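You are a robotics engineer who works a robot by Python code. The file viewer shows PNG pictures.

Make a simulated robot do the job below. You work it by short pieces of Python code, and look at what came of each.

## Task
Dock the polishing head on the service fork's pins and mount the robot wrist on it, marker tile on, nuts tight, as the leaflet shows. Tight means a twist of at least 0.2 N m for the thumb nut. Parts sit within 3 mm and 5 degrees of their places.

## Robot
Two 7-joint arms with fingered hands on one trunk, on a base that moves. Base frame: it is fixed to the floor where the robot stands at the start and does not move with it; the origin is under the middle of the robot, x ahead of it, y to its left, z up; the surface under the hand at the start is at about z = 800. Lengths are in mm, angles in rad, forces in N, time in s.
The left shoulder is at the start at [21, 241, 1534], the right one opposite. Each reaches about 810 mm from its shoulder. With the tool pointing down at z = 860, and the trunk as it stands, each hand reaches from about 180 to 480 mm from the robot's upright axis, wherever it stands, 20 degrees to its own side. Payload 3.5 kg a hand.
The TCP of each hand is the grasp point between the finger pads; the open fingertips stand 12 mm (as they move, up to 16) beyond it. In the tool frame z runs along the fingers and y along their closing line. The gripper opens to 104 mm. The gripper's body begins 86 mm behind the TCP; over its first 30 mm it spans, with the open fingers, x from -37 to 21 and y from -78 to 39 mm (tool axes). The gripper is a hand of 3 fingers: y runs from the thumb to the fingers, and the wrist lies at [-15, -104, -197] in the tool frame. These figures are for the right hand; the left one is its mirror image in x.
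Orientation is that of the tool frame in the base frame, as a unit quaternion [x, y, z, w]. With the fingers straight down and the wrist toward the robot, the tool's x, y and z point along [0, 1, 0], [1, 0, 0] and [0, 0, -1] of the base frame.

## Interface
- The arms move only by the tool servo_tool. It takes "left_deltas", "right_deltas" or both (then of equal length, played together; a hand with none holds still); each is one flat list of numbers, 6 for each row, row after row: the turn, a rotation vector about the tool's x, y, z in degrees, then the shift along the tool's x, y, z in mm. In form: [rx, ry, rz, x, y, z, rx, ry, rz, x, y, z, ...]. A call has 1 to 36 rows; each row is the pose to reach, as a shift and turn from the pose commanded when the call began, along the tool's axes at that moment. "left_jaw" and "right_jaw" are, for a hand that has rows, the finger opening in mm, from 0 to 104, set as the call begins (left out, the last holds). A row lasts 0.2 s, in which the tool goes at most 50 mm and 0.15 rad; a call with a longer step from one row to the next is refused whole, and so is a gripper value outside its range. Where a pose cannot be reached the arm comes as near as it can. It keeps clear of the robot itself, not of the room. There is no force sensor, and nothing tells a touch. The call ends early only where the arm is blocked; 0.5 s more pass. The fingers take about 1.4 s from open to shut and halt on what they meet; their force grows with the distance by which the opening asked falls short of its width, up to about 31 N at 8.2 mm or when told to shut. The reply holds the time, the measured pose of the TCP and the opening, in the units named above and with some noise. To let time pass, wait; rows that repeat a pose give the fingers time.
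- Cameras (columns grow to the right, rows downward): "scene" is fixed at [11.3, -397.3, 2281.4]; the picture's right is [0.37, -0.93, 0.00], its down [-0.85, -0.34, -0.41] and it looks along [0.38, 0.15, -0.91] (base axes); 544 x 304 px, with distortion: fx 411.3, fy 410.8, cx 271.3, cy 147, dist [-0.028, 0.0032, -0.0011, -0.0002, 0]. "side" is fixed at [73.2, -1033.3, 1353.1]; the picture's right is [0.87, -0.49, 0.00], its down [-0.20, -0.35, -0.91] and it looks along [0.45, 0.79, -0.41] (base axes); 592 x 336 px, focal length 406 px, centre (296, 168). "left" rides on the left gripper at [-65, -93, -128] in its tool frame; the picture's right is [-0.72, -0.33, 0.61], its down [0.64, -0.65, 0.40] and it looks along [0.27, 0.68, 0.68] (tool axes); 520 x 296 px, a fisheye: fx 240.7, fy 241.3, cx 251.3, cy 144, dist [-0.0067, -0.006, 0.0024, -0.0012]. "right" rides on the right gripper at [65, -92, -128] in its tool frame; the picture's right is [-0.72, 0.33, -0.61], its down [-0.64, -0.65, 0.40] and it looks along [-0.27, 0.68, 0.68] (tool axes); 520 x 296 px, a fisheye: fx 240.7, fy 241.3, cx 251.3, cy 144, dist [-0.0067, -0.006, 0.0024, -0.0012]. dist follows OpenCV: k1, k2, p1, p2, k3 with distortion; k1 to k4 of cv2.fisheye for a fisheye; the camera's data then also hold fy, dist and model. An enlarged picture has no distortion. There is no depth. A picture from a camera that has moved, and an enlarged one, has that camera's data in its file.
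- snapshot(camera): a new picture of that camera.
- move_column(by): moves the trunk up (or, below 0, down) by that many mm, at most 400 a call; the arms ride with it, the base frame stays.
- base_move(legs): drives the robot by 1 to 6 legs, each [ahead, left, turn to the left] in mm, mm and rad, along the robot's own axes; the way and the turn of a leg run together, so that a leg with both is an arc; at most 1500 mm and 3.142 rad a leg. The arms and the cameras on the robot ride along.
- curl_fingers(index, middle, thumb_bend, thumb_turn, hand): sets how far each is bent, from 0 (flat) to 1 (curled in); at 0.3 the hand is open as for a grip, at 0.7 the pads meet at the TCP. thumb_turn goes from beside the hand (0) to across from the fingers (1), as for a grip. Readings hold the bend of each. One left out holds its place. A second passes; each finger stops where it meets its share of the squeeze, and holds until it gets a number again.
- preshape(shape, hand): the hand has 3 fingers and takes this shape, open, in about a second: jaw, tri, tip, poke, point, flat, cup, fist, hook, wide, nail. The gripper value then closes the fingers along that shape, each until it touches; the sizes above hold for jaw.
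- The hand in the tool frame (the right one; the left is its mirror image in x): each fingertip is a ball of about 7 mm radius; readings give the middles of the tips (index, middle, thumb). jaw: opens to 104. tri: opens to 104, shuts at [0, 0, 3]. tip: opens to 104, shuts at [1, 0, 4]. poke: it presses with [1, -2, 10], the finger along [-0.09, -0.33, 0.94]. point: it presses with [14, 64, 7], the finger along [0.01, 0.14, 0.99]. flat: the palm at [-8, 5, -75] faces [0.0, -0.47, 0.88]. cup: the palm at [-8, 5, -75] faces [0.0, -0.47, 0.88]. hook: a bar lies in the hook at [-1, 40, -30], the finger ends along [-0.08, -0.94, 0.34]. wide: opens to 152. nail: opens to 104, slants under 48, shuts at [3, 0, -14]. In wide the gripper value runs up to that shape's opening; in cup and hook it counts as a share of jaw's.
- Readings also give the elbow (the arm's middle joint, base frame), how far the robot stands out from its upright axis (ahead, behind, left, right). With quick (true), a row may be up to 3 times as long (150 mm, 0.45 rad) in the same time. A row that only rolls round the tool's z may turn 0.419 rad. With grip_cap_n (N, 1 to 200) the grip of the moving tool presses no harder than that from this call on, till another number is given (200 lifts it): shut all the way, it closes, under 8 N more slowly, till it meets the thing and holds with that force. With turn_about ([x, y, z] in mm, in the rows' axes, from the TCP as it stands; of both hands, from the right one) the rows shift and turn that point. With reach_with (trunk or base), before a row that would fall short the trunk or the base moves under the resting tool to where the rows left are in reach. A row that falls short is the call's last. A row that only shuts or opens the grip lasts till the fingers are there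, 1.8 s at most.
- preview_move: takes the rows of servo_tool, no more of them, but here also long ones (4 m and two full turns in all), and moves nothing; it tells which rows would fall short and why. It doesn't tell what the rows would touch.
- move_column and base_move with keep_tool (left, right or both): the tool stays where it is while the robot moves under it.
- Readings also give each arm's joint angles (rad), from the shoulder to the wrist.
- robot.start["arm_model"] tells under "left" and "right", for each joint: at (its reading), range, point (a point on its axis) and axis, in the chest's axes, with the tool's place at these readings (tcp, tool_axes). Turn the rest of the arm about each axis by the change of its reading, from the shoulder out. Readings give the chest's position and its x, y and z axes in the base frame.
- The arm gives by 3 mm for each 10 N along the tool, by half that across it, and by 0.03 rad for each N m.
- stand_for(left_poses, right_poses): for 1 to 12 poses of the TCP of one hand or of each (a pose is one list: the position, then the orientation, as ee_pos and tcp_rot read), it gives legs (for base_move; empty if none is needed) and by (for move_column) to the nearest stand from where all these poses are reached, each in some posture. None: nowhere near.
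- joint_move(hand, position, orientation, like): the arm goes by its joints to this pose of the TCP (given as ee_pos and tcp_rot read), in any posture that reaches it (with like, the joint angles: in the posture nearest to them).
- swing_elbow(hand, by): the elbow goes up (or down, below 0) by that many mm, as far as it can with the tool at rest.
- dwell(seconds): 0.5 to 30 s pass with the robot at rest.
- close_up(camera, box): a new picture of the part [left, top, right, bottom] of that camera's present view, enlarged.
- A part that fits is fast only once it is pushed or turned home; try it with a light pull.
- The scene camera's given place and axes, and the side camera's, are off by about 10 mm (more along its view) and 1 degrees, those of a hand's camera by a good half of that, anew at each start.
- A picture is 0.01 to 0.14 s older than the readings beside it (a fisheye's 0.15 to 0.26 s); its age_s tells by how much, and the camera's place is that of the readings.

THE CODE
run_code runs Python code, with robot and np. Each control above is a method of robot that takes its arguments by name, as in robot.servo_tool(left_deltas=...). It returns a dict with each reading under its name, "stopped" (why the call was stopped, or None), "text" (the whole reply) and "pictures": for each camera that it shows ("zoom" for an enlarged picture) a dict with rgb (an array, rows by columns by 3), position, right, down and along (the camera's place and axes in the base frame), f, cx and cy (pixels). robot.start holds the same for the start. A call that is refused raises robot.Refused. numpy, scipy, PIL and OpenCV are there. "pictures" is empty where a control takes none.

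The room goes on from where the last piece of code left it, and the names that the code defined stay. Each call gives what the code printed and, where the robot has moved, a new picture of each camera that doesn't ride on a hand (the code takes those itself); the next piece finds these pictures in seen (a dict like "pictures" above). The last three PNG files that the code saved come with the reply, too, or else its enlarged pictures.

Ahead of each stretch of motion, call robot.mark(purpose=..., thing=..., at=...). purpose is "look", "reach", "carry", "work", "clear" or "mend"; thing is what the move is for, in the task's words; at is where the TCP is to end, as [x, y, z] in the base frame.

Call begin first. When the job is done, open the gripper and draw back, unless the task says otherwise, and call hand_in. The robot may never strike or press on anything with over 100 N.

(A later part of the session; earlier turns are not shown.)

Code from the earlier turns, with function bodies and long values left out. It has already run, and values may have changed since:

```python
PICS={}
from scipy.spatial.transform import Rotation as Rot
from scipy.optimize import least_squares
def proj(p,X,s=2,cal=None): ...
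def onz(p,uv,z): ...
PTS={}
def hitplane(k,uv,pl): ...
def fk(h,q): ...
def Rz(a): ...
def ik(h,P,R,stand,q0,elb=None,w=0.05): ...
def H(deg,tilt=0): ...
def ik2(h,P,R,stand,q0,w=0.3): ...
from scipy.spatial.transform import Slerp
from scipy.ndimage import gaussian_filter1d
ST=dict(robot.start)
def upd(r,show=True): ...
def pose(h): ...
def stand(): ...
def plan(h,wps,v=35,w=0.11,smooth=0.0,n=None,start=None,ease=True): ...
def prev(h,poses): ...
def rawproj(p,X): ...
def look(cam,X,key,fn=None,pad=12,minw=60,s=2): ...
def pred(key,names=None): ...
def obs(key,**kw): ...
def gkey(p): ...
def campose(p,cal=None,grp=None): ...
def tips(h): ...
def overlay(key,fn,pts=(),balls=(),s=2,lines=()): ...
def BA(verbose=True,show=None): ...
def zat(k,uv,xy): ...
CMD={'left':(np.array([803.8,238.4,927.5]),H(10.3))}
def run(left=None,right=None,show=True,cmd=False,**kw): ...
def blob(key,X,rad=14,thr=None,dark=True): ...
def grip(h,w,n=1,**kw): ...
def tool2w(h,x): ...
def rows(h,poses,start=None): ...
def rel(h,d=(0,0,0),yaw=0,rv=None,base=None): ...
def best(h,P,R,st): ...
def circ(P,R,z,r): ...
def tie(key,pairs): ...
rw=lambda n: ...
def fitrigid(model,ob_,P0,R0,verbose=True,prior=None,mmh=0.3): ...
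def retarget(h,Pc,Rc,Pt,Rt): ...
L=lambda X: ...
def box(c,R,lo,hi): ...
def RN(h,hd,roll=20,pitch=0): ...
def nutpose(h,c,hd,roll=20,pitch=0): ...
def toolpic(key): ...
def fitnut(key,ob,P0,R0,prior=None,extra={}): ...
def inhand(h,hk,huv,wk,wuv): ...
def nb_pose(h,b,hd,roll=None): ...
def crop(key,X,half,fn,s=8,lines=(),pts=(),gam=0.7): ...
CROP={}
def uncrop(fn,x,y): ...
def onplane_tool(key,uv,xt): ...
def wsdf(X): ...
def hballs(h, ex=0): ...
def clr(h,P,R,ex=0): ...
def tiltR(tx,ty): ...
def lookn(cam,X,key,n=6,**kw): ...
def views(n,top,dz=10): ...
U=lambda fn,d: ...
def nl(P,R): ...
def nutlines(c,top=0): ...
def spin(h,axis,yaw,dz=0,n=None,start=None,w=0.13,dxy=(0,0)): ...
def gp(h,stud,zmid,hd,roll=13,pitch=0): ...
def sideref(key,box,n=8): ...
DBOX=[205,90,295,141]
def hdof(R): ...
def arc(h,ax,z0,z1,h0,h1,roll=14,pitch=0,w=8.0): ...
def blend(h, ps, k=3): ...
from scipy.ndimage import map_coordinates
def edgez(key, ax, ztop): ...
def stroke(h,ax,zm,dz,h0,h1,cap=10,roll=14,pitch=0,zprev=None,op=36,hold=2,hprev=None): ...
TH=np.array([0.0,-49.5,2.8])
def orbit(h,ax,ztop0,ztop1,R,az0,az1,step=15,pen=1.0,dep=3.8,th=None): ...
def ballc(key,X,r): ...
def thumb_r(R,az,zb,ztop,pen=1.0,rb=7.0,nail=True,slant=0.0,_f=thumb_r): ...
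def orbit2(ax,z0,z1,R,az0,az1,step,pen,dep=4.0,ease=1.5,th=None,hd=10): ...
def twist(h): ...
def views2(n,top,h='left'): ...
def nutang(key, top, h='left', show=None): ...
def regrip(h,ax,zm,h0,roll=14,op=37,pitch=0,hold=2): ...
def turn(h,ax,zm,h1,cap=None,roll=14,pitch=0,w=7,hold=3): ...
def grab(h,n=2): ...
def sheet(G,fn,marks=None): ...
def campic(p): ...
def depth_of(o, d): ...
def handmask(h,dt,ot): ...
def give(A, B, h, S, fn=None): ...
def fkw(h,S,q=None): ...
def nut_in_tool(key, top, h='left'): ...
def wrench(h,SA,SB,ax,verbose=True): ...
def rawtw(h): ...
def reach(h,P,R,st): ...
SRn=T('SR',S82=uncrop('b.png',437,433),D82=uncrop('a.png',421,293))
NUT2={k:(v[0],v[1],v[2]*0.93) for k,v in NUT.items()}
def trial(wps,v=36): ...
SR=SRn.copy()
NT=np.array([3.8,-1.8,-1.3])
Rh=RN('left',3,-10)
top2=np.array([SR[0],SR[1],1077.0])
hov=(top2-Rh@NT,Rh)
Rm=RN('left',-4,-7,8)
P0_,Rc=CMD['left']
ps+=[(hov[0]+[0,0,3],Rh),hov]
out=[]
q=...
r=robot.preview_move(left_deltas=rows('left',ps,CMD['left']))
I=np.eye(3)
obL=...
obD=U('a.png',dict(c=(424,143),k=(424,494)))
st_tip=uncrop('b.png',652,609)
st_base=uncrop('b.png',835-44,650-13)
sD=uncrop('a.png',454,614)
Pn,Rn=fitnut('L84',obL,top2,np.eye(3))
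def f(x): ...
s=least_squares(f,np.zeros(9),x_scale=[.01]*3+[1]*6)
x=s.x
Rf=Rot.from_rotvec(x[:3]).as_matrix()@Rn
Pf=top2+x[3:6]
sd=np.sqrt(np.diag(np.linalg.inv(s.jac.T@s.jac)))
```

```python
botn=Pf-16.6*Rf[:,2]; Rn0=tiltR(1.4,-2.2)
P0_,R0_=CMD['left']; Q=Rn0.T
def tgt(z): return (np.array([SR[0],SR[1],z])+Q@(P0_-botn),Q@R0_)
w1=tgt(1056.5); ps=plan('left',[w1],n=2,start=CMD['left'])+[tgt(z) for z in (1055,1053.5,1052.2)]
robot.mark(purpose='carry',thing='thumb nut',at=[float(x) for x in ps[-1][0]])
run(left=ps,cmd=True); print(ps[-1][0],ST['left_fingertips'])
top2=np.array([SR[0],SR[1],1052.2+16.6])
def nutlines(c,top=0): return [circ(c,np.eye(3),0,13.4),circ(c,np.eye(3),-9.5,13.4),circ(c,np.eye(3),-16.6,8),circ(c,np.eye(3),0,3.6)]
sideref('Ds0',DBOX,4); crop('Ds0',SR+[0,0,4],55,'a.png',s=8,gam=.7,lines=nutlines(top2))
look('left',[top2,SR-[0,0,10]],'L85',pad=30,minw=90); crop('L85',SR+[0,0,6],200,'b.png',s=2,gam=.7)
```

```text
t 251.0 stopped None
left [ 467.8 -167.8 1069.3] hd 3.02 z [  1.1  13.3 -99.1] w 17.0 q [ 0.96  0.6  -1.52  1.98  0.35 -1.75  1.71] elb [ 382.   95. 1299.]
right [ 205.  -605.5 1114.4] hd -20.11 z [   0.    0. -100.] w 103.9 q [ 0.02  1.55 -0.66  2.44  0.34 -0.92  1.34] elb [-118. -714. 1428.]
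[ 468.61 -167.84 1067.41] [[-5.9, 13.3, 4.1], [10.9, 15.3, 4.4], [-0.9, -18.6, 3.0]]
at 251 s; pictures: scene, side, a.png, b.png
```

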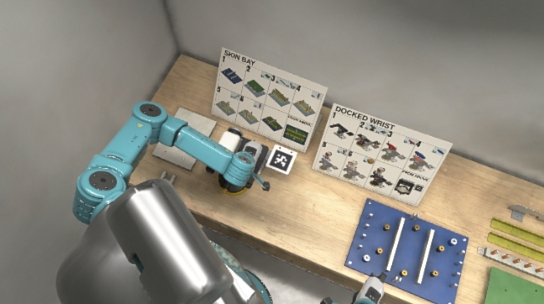

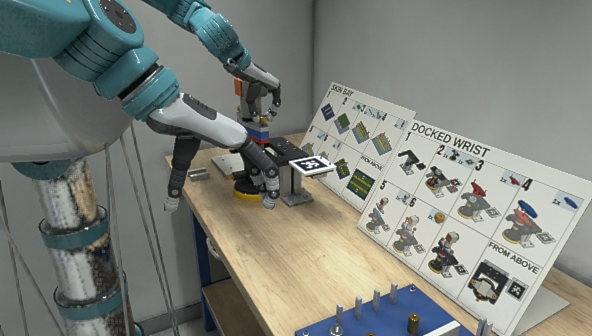

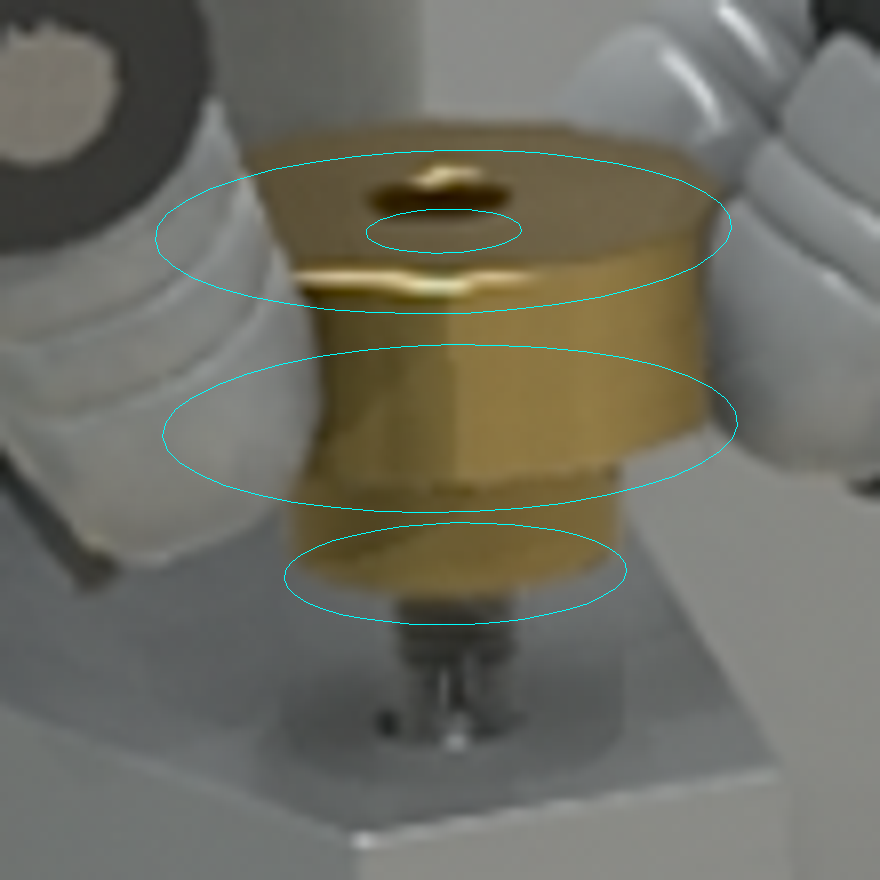

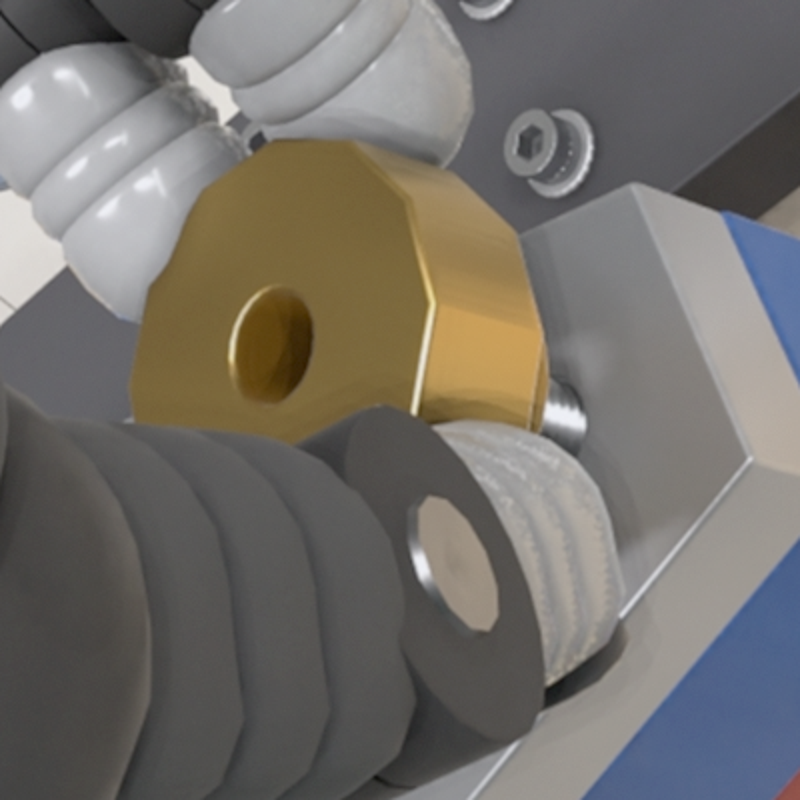

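```python
obL=U('b.png',dict(c=(270,344),t0=(433,303),t1=(411,198),t2=(356,142),t3=(279,140),t4=(205,190),t5=(151,284),t6=(131,387),b0=(545,338),b1=(518,237),b2=(454,173)))
obD=U('a.png',dict(c=(438,198),k=(455,544)))
# flange corners and a screw head, as seen in the last picture, carry the camera's shift
CROP['old']=('L84',)+tuple(int(v) for v in (proj('L84',SR+[0,0,6],1)-200))+(3,)
t0=x[6:9].copy(); FC=[]
for uv,z in (((910,283),1044.8),((1097,683),1044.8),((745,189),956.0)):
    FC.append(onz('L84',uncrop('old',*uv),z-t0[2])+t0)
print(np.round(FC,1))
obF=[uncrop('b.png',*uv) for uv in ((634,185),(751,458),(530,143))]
Pn,Rn=fitnut('L85',obL,top2,np.eye(3))
def f(x):
    R=Rot.from_rotvec(x[:3]).as_matrix()@Rn; P=top2+x[3:6]; t=x[6:9]; r=[]
    for n,uv in obL.items(): r.extend((proj('L85',P+R@np.array(NUT2[n],float)-t)-uv)/2.0)
    for n,uv in obD.items(): r.extend((proj('Ds0',P+R@np.array(NUT2[n],float))-uv)/np.array([0.7,1.2]))
    for X,uv,sg in zip(FC,obF,(2,2,4)): r.extend((proj('L85',X-t)-uv)/sg)
    r.extend(t/2.5)
    return np.array(r)
s=least_squares(f,np.zeros(9),x_scale=[.01]*3+[1]*6); x2=s.x; Rf2=Rot.from_rotvec(x2[:3]).as_matrix()@Rn; Pf2=top2+x2[3:6]
print('top',Pf2-SR,'tilt',np.degrees(Rf2[:2,2]),'bottom',Pf2-16.6*Rf2[:,2]-SR,'t',x2[6:],'res',np.abs(s.fun).max().round(1))
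Sprev=dict(ST); Sprev['left_joint angles']=[0.97,0.59,-1.5,1.97,0.38,-1.8,1.66]
print(ST['left_joint angles'],rawtw('left'),ST['chest position'],fkw('left',ST)[0]-CMD['left'][0])
```

```text
[[ 476.5 -177.2 1044.8]
 [ 455.1 -176.8 1044.8]
 [ 553.4 -117.8  956. ]]
P [ 469.21 -162.36 1069.74] yaw -112.97 up [ 0.26 -0.55] res 3.5 sd [0.51 0.58 0.32] [0.47 0.43 0.61]
   L85 {'c': [4.0, 2.0], 't0': [1.0, -1.0], 't1': [-1.0, 1.0], 't2': [-4.0, -1.0], 't3': [-2.0, 0.0], 't4': [-0.0, 1.0], 't5': [1.0, -4.0], 't6': [-2.0, -1.0], 'b0': [-1.0, -1.0], 'b1': [1.0, -1.0], 'b2': [5.0, 7.0]}
top [-0.23 -0.48 16.27] tilt [0.54 0.27] bottom [-0.38 -0.56 -0.33] t [-1.38  0.06 -1.05] res 2.5
[0.958, 0.604, -1.518, 1.979, 0.351, -1.749, 1.71] [-0.11  0.32  0.06] [29.5, -192.0, 1453.5] [ 0.89  0.06 -0.1 ]
at 251 s; pictures: none, as the robot has not moved
```

```python
P0_,R0_=CMD['left']
ps=[(P0_+d,R0_) for d in ([0.1,0.15,1.9],[0.4,0.55,2.3],[0.4,0.55,1.2],[0.4,0.55,0],[0.4,0.55,-0.4])]
robot.mark(purpose='carry',thing='thumb nut',at=[float(v) for v in ps[-1][0]])
run(left=ps,cmd=True); print(ps[-1][0],ST['left_fingertips'])
top2=np.array([SR[0],SR[1],1051.8+16.6])
sideref('Ds1',DBOX,4); crop('Ds1',SR+[0,0,4],55,'a.png',s=8,gam=.7,lines=nutlines(top2))
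look('left',[top2,SR-[0,0,10]],'L86',pad=30,minw=90); crop('L86',SR+[0,0,6],200,'b.png',s=2,gam=.7)
```

```text
t 252.1 stopped None
left [ 468.  -166.9 1067.6] hd 2.94 z [  0.9  13.1 -99.1] w 17.0 q [ 0.96  0.61 -1.52  1.98  0.35 -1.75  1.71] elb [ 381.   93. 1300.]
right [ 205.1 -605.6 1114.4] hd -20.11 z [   0.    0. -100.] w 103.9 q [ 0.02  1.55 -0.66  2.44  0.34 -0.92  1.34] elb [-118. -714. 1428.]
[ 469.01 -167.29 1067.01] [[-5.9, 13.3, 4.1], [10.9, 15.3, 4.4], [-0.9, -18.6, 3.0]]
at 252 s; pictures: scene, side, a.png, b.png
```

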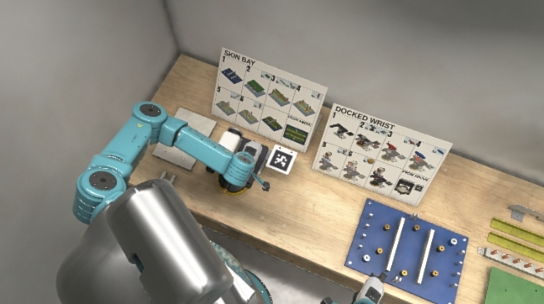

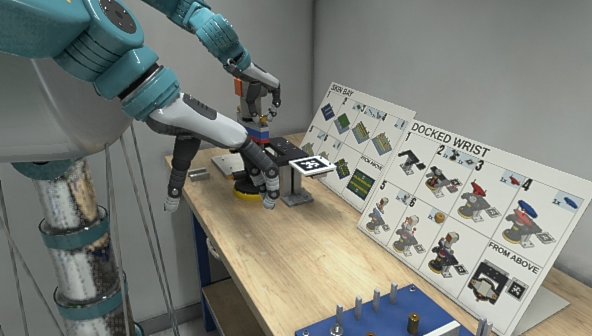

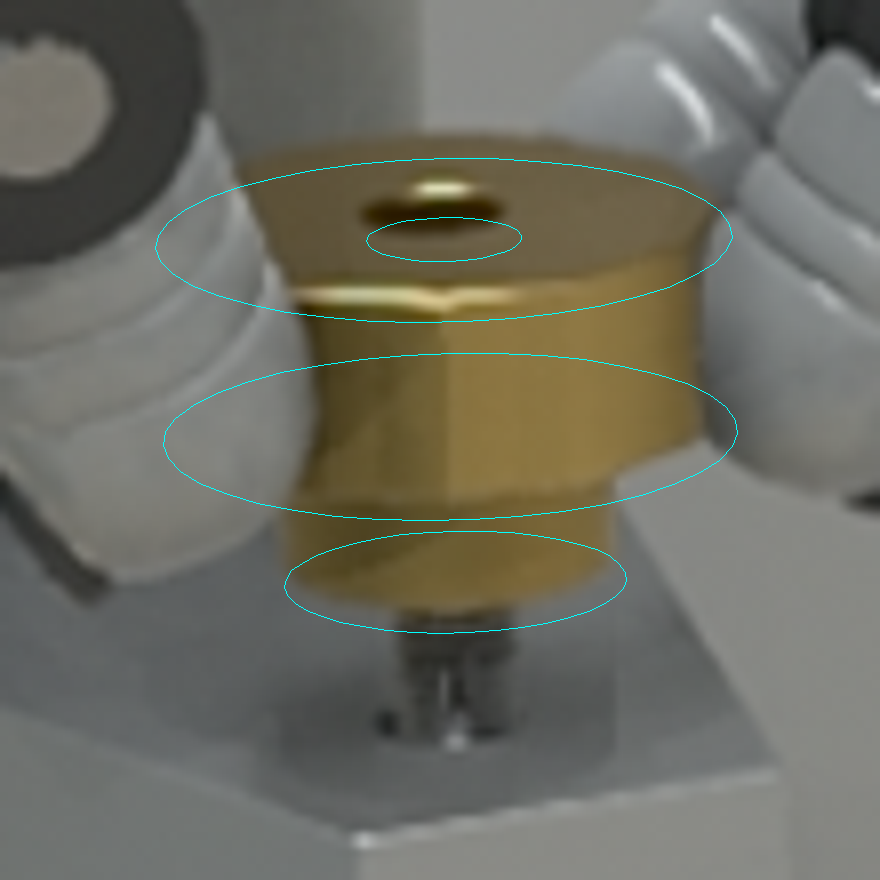

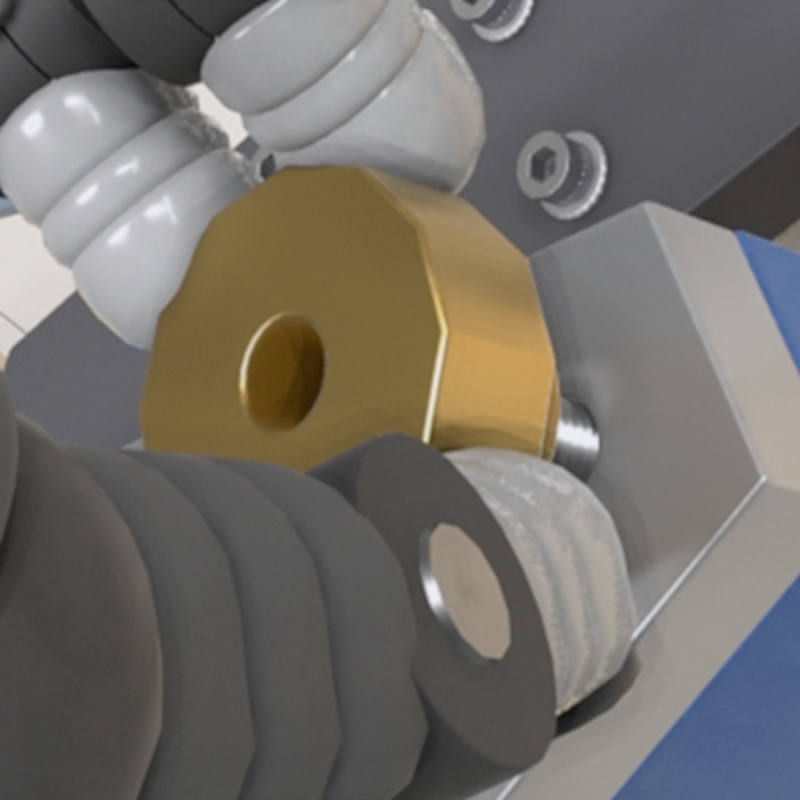

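```python
P0_,R0_=CMD['left']
ps=[(P0_+d,R0_) for d in ([0.15,-0.05,-0.9],[0.3,-0.1,-1.7],[0.3,-0.1,-2.0])]
robot.mark(purpose='carry',thing='thumb nut',at=[float(v) for v in ps[-1][0]])
run(left=ps,cmd=True); print(ps[-1][0],ST['left_fingertips'])
top2=np.array([SR[0],SR[1],1049.8+16.6])
sideref('Ds2',DBOX,4); crop('Ds2',SR+[0,0,4],55,'a.png',s=8,gam=.7,lines=nutlines(top2))
look('left',[top2,SR-[0,0,10]],'L87',pad=30,minw=90); crop('L87',SR+[0,0,6],200,'b.png',s=2,gam=.7)
```

```text
t 252.8 stopped None
left [ 467.6 -166.6 1065.9] hd 3.03 z [  0.8  13.3 -99.1] w 17.0 q [ 0.95  0.61 -1.52  1.98  0.35 -1.74  1.71] elb [ 381.   92. 1301.]
right [ 205.1 -605.5 1114.4] hd -20.11 z [   0.    0. -100.] w 103.9 q [ 0.02  1.55 -0.66  2.44  0.34 -0.92  1.34] elb [-118. -714. 1428.]
[ 469.31 -167.39 1065.01] [[-5.9, 13.3, 4.1], [10.9, 15.3, 4.4], [0.4, -18.3, 2.1]]
at 253 s; pictures: scene, side, a.png, b.png
```

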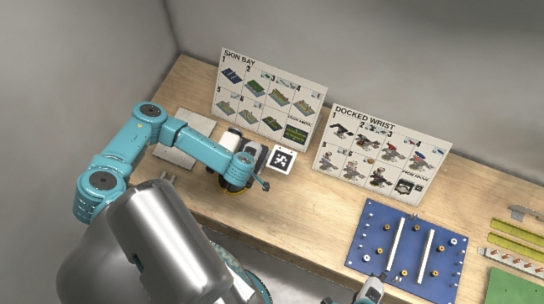

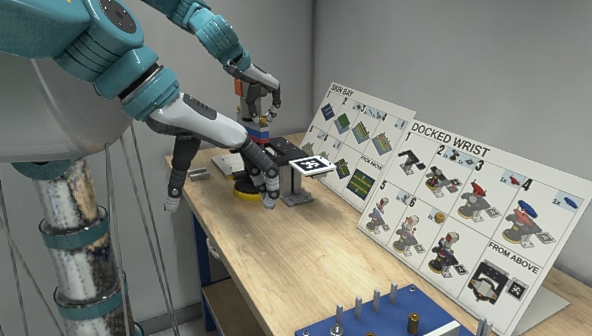

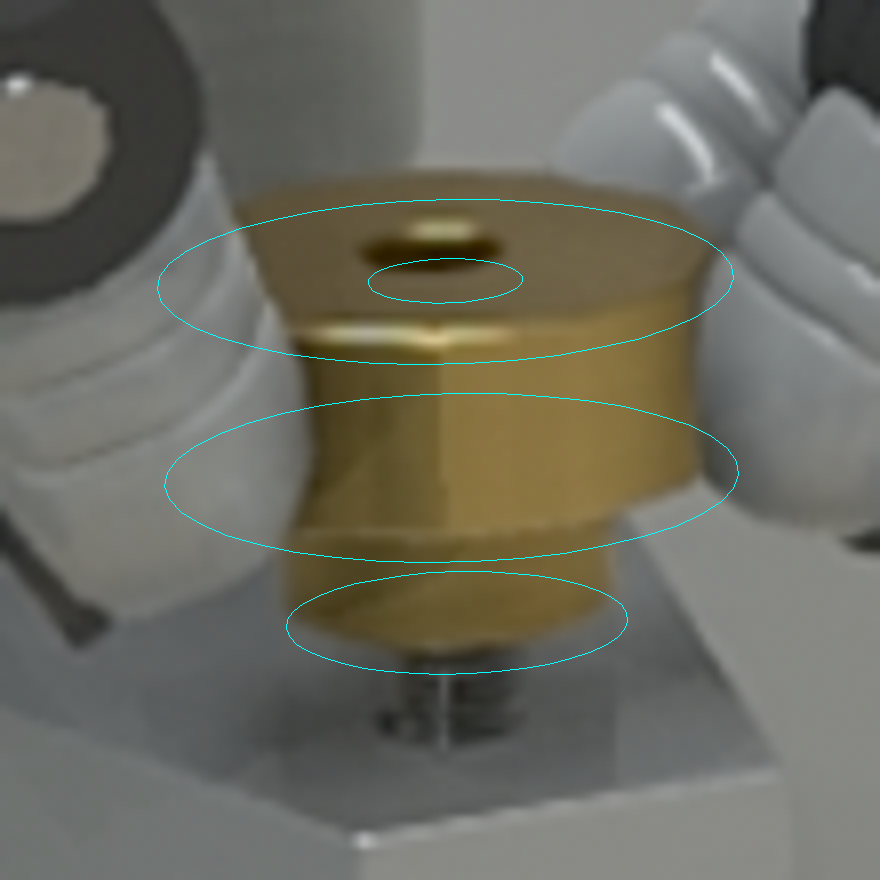

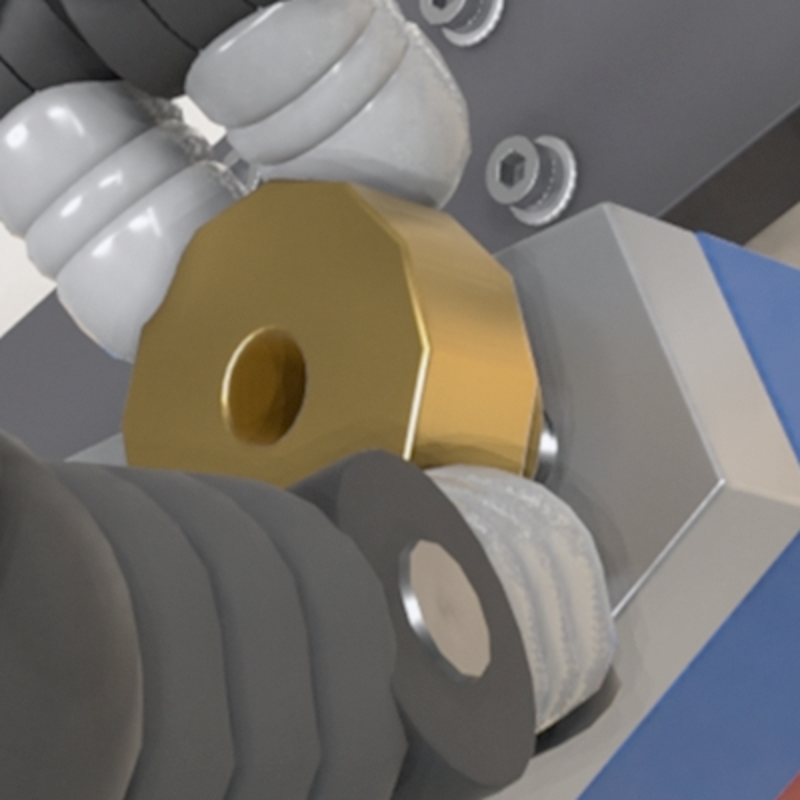

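```python
P0_,R0_=CMD['left']
ps=[(P0_+d,R0_) for d in ([0.1,-0.1,-1.0],[0.3,-0.2,-2.0],[0.4,-0.2,-2.8],[0.4,-0.2,-3.1])]
robot.mark(purpose='carry',thing='thumb nut',at=[float(v) for v in ps[-1][0]])
run(left=ps,cmd=True); print(ps[-1][0],ST['left_fingertips'])
top2=np.array([SR[0],SR[1],1064.6])
sideref('Ds3',DBOX,4); crop('Ds3',SR+[0,0,4],55,'a.png',s=8,gam=.7,lines=nutlines(top2))
look('left',[top2,SR-[0,0,10]],'L88',pad=30,minw=90); crop('L88',SR+[0,0,6],200,'b.png',s=2,gam=.7)
```

```text
t 253.7 stopped None
left [ 467.8 -167.6 1063.9] hd 3.02 z [  0.9  13.4 -99.1] w 17.1 q [ 0.95  0.6  -1.52  1.97  0.34 -1.74  1.71] elb [ 380.   91. 1296.]
right [ 204.8 -605.6 1114.5] hd -20.04 z [   0.    0. -100.] w 103.9 q [ 0.02  1.55 -0.66  2.44  0.34 -0.92  1.34] elb [-118. -714. 1428.]
[ 469.71 -167.59 1061.91] [[-5.9, 13.3, 4.1], [10.9, 15.3, 4.4], [0.4, -18.3, 2.1]]
at 254 s; pictures: scene, side, a.png, b.png
```

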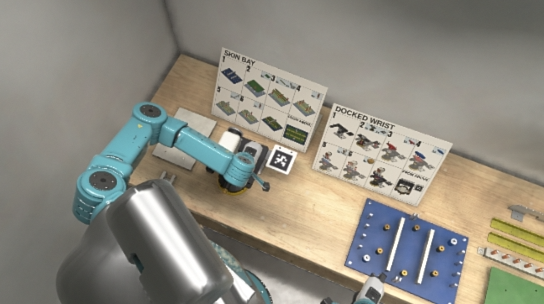

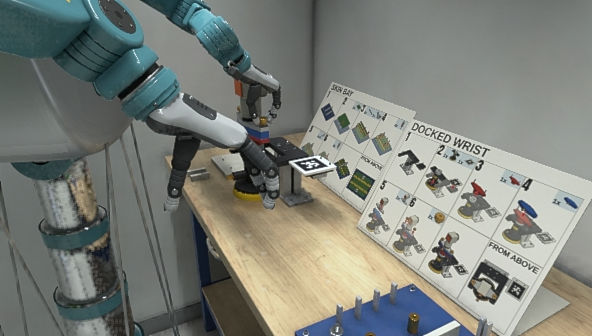

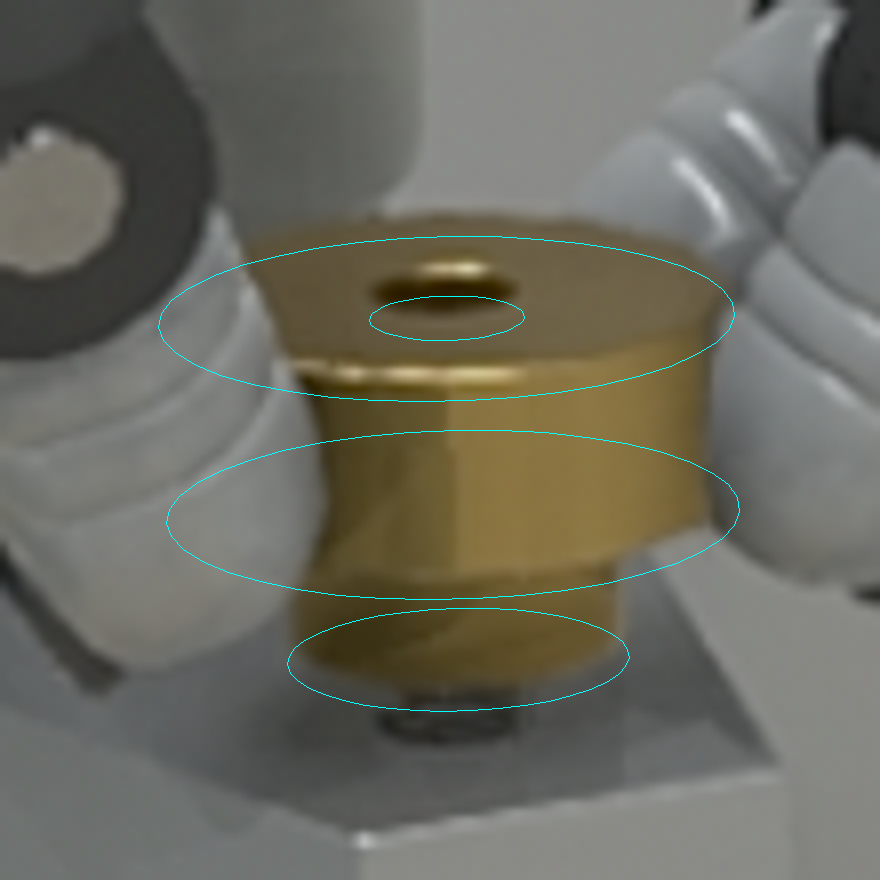

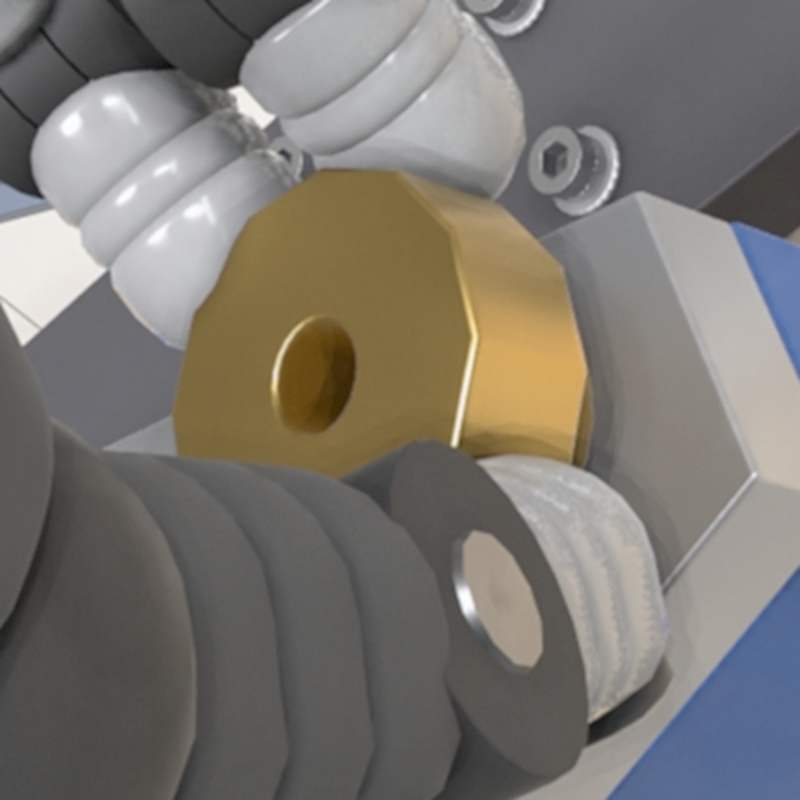

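```python
AXR=SR[:2].copy(); top2=np.array([*AXR,1065.85])
look('left',[top2],'L89',pad=45,minw=110); nut_in_tool('L89',top2)
P,R=pose('left'); obL=U('b.png',dict(c=(313,374),t0=(476,336),t1=(454,228),t2=(398,171),t3=(320,170),t4=(248,219),t5=(193,316),t6=(172,418),b0=(587,369),b1=(561,267),b2=(498,202)))
Pn,Rn=fitnut('L88',obL,top2,np.eye(3))
Pt_,Rt_=fitrigid(NUT2,{toolpic('L88'):obL},R.T@(Pn-P),R.T@Rn,mmh=0.1); print('true TCP',top2-R@Pt_,'cmd',CMD['left'][0],'meas',P)
for hd,roll in ((-20,-8),(-10,-8),(-10,-12),(0,-8),(0,-12),(-20,-12)):
    R_=RN('left',hd,roll); ps=orbit2(AXR,1061.5,1061.5,R_,180,-180,30,5.5,hd=hd)
    c_=[clr('left',*p_,31) for p_ in ps]; ms=[ik2('left',*p_,stand(),np.array(ST['left_joint angles']))[3] for p_ in ps[::2]]
    print(hd,roll,min(c_),round(min(ms),2))
```

```text
L89c corner angle 5.3 centre [-0.2 -1.7] R 13.1 inliers 54 78
P [ 468.3  -161.53 1065.61] yaw -113.10 up [-0.08 -0.5 ] res 3.7 sd [0.53 0.6  0.37] [0.48 0.44 0.6 ]
   L88 {'c': [3.0, 3.0], 't0': [1.0, -3.0], 't1': [-1.0, 2.0], 't2': [-4.0, 0.0], 't3': [-1.0, -0.0], 't4': [-1.0, 2.0], 't5': [1.0, -6.0], 't6': [-1.0, -1.0], 'b0': [0.0, -2.0], 'b1': [1.0, -0.0], 'b2': [4.0, 7.0]}
P [ 4.52 -1.95 -1.64] yaw -153.45 up [7.71 1.62] res 1.6 sd [0.88 0.79 0.46] [0.53 0.79 1.05]
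   L88t {'c': [2.0, 6.0], 't0': [1.0, -1.0], 't1': [0.0, 1.0], 't2': [-2.0, -2.0], 't3': [1.0, -2.0], 't4': [-0.0, 1.0], 't5': [1.0, -5.0], 't6': [-1.0, 2.0], 'b0': [-2.0, -1.0], 'b1': [-1.0, -2.0], 'b2': [2.0, 4.0]}
true TCP [ 468.63 -167.45 1063.65] cmd [ 469.71 -167.59 1061.91] meas [ 467.8 -167.6 1063.9]
-20 -8 (np.float64(12.5), np.int64(21)) 0.57
-10 -8 (np.float64(9.3), np.int64(21)) 0.51
-10 -12 (np.float64(15.8), np.int64(21)) 0.45
0 -8 (np.float64(6.2), np.int64(21)) 0.44
0 -12 (np.float64(12.8), np.int64(21)) 0.44
-20 -12 (np.float64(18.0), np.int64(1)) 0.57
at 254 s; pictures: 1067_zoom.png
```

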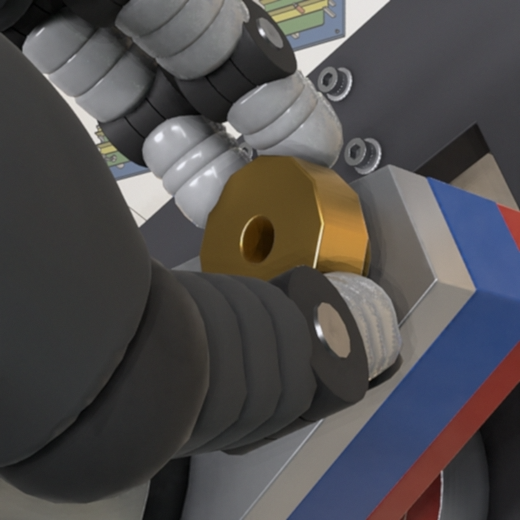

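```python
CMD['left']=(np.array([468.5,-167.5,1063.0]),CMD['left'][1])
ps=spin('left',AXR,-31,-0.2,start=CMD['left']); print(clr('left',*ps[-1]))
robot.mark(purpose='work',thing='thumb nut',at=[float(v) for v in ps[-1][0]])
run(left=ps,cmd=True); print(ST['left_fingertips'])
HO=-20; RO=RN('left',HO,-11); ZT=1065.75; u=np.array([np.cos(np.radians(HO)),np.sin(np.radians(HO)),0])
st=(np.array([*AXR,ZT-4.0])-25*u-RO@TH,RO)
P0_,R0_=CMD['left']; sl=Slerp([0,1],Rot.from_matrix([R0_,RO]))
ps=[(P0_+(st[0]-P0_)*k,sl(k).as_matrix()) for k in (0,0.1,0.33,0.6,0.85,1.0)]
print([clr('left',*p_,e)[0] for p_,e in zip(ps,(8,16,24,31,31,31))])
robot.mark(purpose='work',thing='thumb nut',at=[float(v) for v in st[0]])
run(left=ps,cmd=True,left_jaw=84,grip_cap_n=10); print(st[0],ST['left_fingertips'])
tb=st[0]+RO@TH; top2=np.array([*AXR,ZT])
sideref('Ds4',DBOX,4); crop('Ds4',(tb+top2)/2,70,'a.png',s=7,lines=nutlines(top2)+[ballc('Ds4',tb,7.8)],pts=[tb])
look('left',[tb,top2],'L90',pad=40,minw=150); k=toolpic('L90'); overlay(k,'c.png',balls=[(TH,7.8)],lines=[[RO.T@(x_-st[0]) for x_ in L_] for L_ in nutlines(top2)]); nut_in_tool('L90',top2)
lookn('scene',[tb,top2],'S90',n=3,pad=10,minw=90); crop('S90',(tb+top2)/2,60,'b.png',s=8,lines=nutlines(top2)+[ballc('S90',tb,7.8)],pts=[tb])
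```

```text
(np.float64(11.2), np.int64(21))
t 255.2 stopped None
left [ 465.8 -166.8 1063.9] hd -27.80 z [  8.2  11.  -99. ] w 16.9 q [ 1.01  0.79 -1.63  2.08  0.29 -1.32  1.34] elb [ 380.  144. 1330.]
right [ 204.5 -605.4 1114.4] hd -19.95 z [  -0.    -0.3 -100. ] w 103.9 q [ 0.02  1.54 -0.67  2.44  0.34 -0.92  1.34] elb [-118. -714. 1428.]
[[-5.9, 13.3, 4.1], [10.9, 15.3, 4.4], [0.4, -18.3, 2.1]]
[np.float64(11.2), np.float64(12.6), np.float64(15.9), np.float64(19.8), np.float64(23.4), np.float64(25.6)]
t 258.1 stopped None
left [ 489.7 -171.5 1064.6] hd -20.13 z [  6.4  17.6 -98.2] w 86.8 q [ 1.04  0.7  -1.61  1.97  0.36 -1.43  1.38] elb [ 389.  118. 1326.]
right [ 205.  -605.5 1114.4] hd -19.95 z [  -0.    -0.3 -100. ] w 103.9 q [ 0.02  1.54 -0.67  2.44  0.34 -0.92  1.34] elb [-118. -714. 1428.]
[ 489.27 -172.19 1064.5 ] [[-5.6, 49.3, 5.9], [11.5, 48.5, 3.9], [0.4, -49.8, 3.8]]
L90c corner angle 6.6 centre [1.  0.8] R 13.3 inliers 62 92
at 258 s; pictures: scene, side, a.png, c.png, b.png
```

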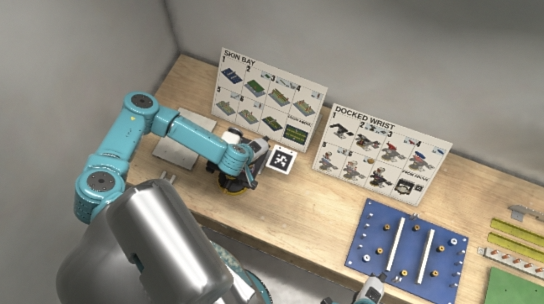

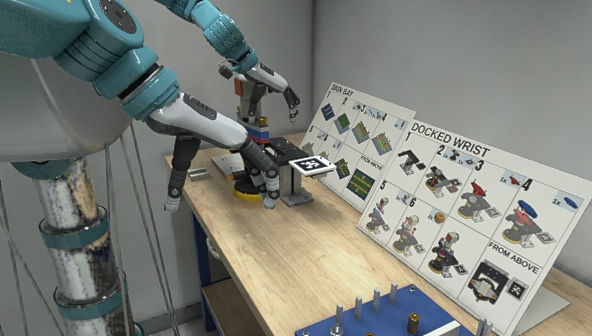

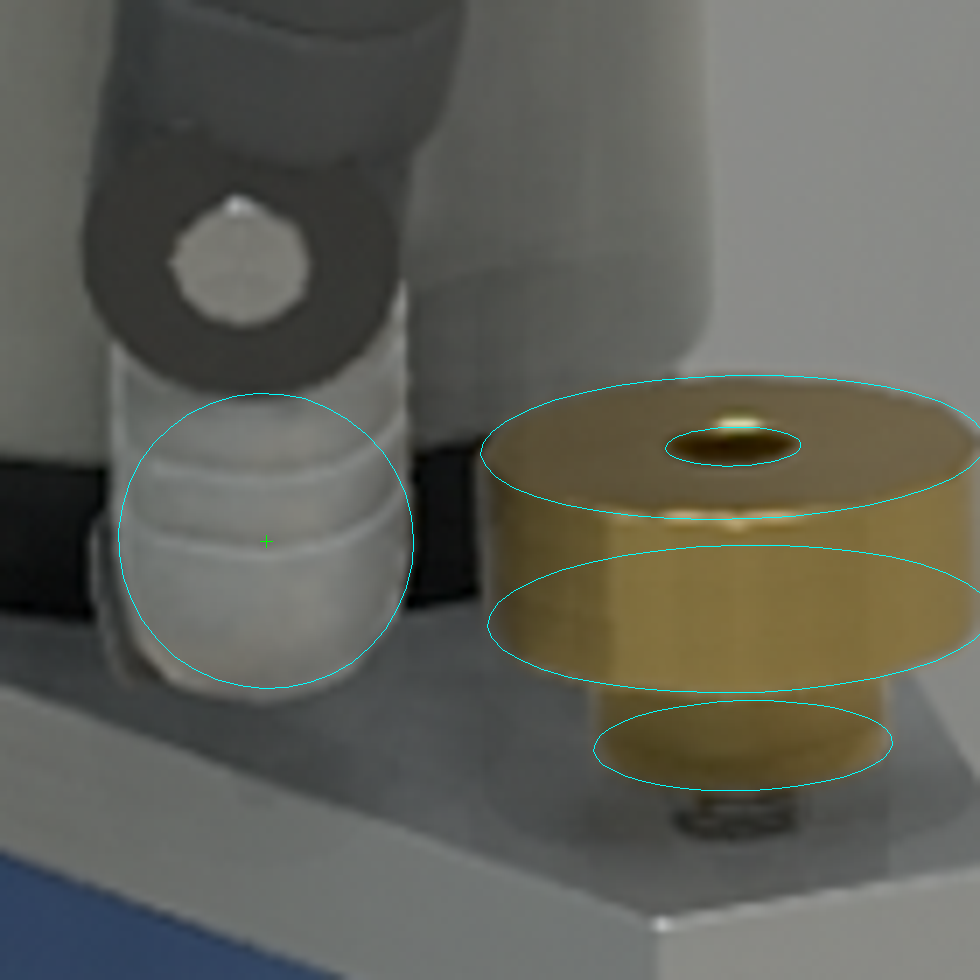

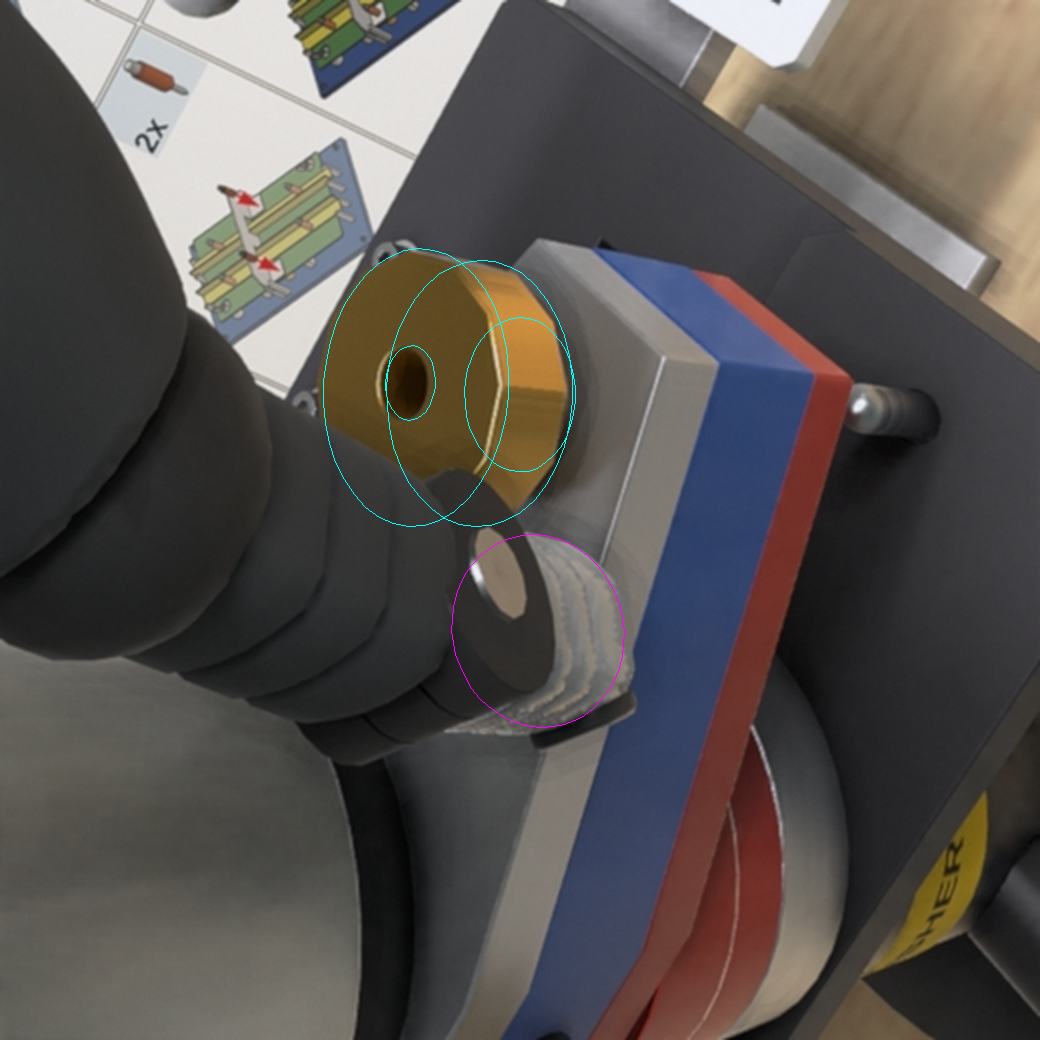

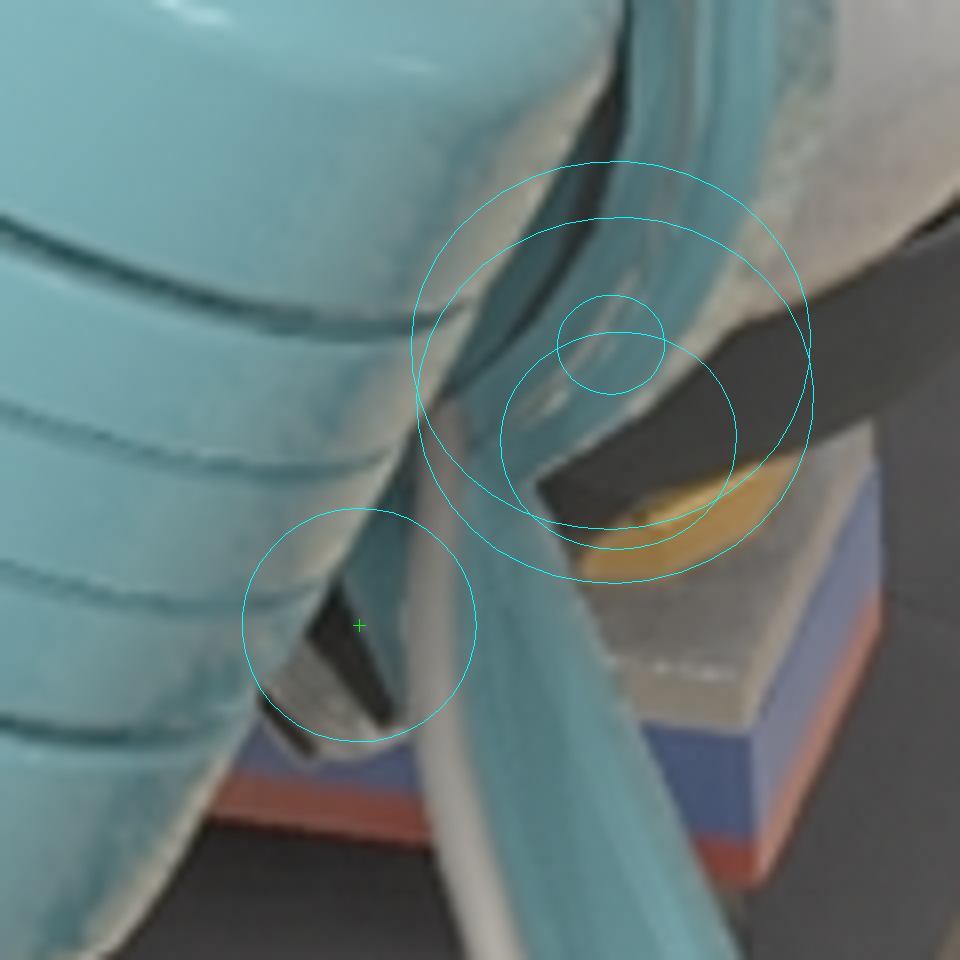

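```python
def topz(key,ax,zt):
    # height of the nut from the collar's lower edge and the head's near lower edge
    p=PICS[key]; a=np.asarray(p['rgb'],float); o,_=campose(p); yel=a[...,0]-a[...,2]
    d=np.array([ax[0],ax[1],0])-o; d[2]=0; d/=np.linalg.norm(d); rt=np.array([d[1],-d[0],0]); out=[]
    for lats,r,zr,sgn in ((np.arange(-3,3.1,.5),8.0,(-20,-13),-1),(np.arange(-3,3.1,.5),13.25,(-3,4),1)):
        zs=np.arange(zr[0],zr[1],0.05)+zt; prof=0
        for l in lats:
            X=np.array([ax[0],ax[1],0])+l*rt+sgn*np.sqrt(r*r-l*l)*d+np.outer(zs,[0,0,1]); uv=proj(key,X,1); prof=prof+map_coordinates(yel,[uv[:,1],uv[:,0]],order=1)
        g=np.gradient(gaussian_filter1d(prof,4))*(-sgn); i=g.argmax(); w=np.clip(g[max(i-12,0):i+13],0,None); out.append(round(float((zs[max(i-12,0):i+13]*w).sum()/w.sum()),2))
    return out
print('before',topz('Ds4',AXR,1065.7))
CMD['left']=(st[0]+[-0.7,-0.6,-0.4],RO)
ps=orbit2(AXR,1065.7,1064.5,RO,160,-380,15,6.8,ease=0.8,hd=HO)
for i,e in enumerate((6.5,2.5)):
    az=np.radians(160-15*(i+1)); ps[i]=(ps[i][0]+e*np.array([np.cos(az),np.sin(az),0]),RO)
r=robot.preview_move(left_deltas=rows('left',ps,CMD['left'])); print(r['text'][:60])
robot.mark(purpose='work',thing='thumb nut',at=[float(v) for v in ps[-1][0]])
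run(left=ps,cmd=True); print(ps[-1][0],ST['left_fingertips'])
sideref('Ds5',DBOX,4); print('after',topz('Ds5',AXR,1064.5)); crop('Ds5',SR+[0,0,2],70,'a.png',s=7,lines=nutlines(top2))
```

```text
before [1049.1, 1065.65]
every row is in reach
left fingertips at the last pose, as n
t 265.7 stopped None
left [ 532.1 -186.9 1063.8] hd -20.13 z [  6.6  17.7 -98.2] w 86.3 q [ 1.07  0.65 -1.57  1.8   0.41 -1.34  1.29] elb [ 398.   98. 1329.]
right [ 205.5 -605.7 1114.3] hd -19.95 z [  -0.2   -0.1 -100. ] w 103.9 q [ 0.02  1.55 -0.66  2.44  0.34 -0.92  1.34] elb [-118. -714. 1428.]
[ 528.64 -186.52 1063.25] [[-5.6, 49.3, 5.9], [11.5, 48.5, 3.9], [-3.9, -48.7, 3.9]]
after [1047.85, 1064.5]
at 266 s; pictures: scene, side, a.png
```

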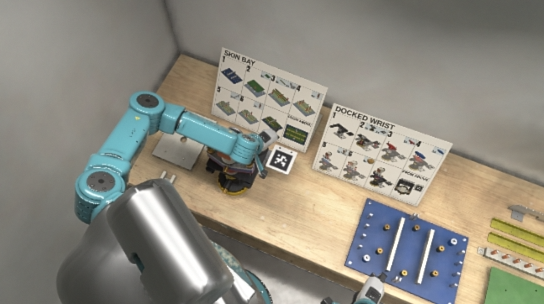

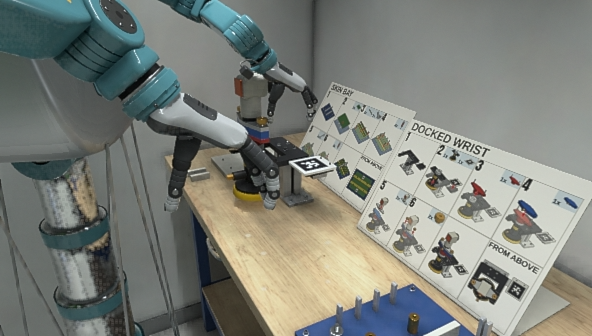

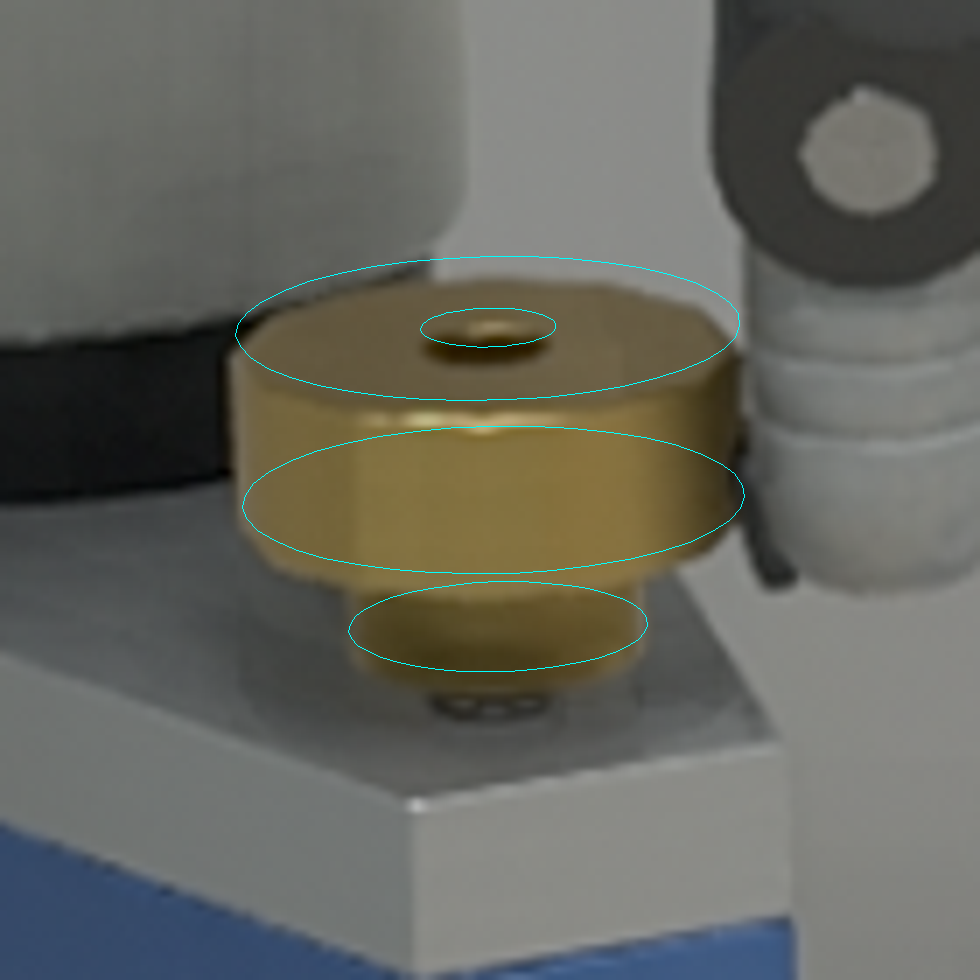

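```python
az=-20; z=1064.5
for i in range(2):
    ps=orbit2(AXR,z,z-1.2,RO,az,az-540,15,6.8,ease=0.8,hd=HO); az-=540
    robot.mark(purpose='work',thing='thumb nut',at=[float(v) for v in ps[-1][0]])
    r=run(left=ps,cmd=True,show=False); print(r['time_s'],r['stopped'],(pose('left')[0]-ps[-1][0]).round(1),ST['left_fingertips'][2])
    sideref(f'Ds{6+i}',DBOX,4); m=topz(f'Ds{6+i}',AXR,z-1.2); print(m); z=(m[0]+16.6+m[1])/2
    if r['stopped']: break
crop('Ds7',SR+[0,0,2],70,'a.png',s=7,lines=[circ(np.array([*AXR,1044.8]),np.eye(3),0,8)])
```

```text
273.4 None [-0.8  1.6 -1.4] [4.8, -52.5, 2.2]
[1046.56, 1063.19]
281.1 None [ 4.6  0.7 -0.2] [-3.1, -47.0, 2.8]
[1045.29, 1061.73]
at 281 s; pictures: scene, side, a.png
```

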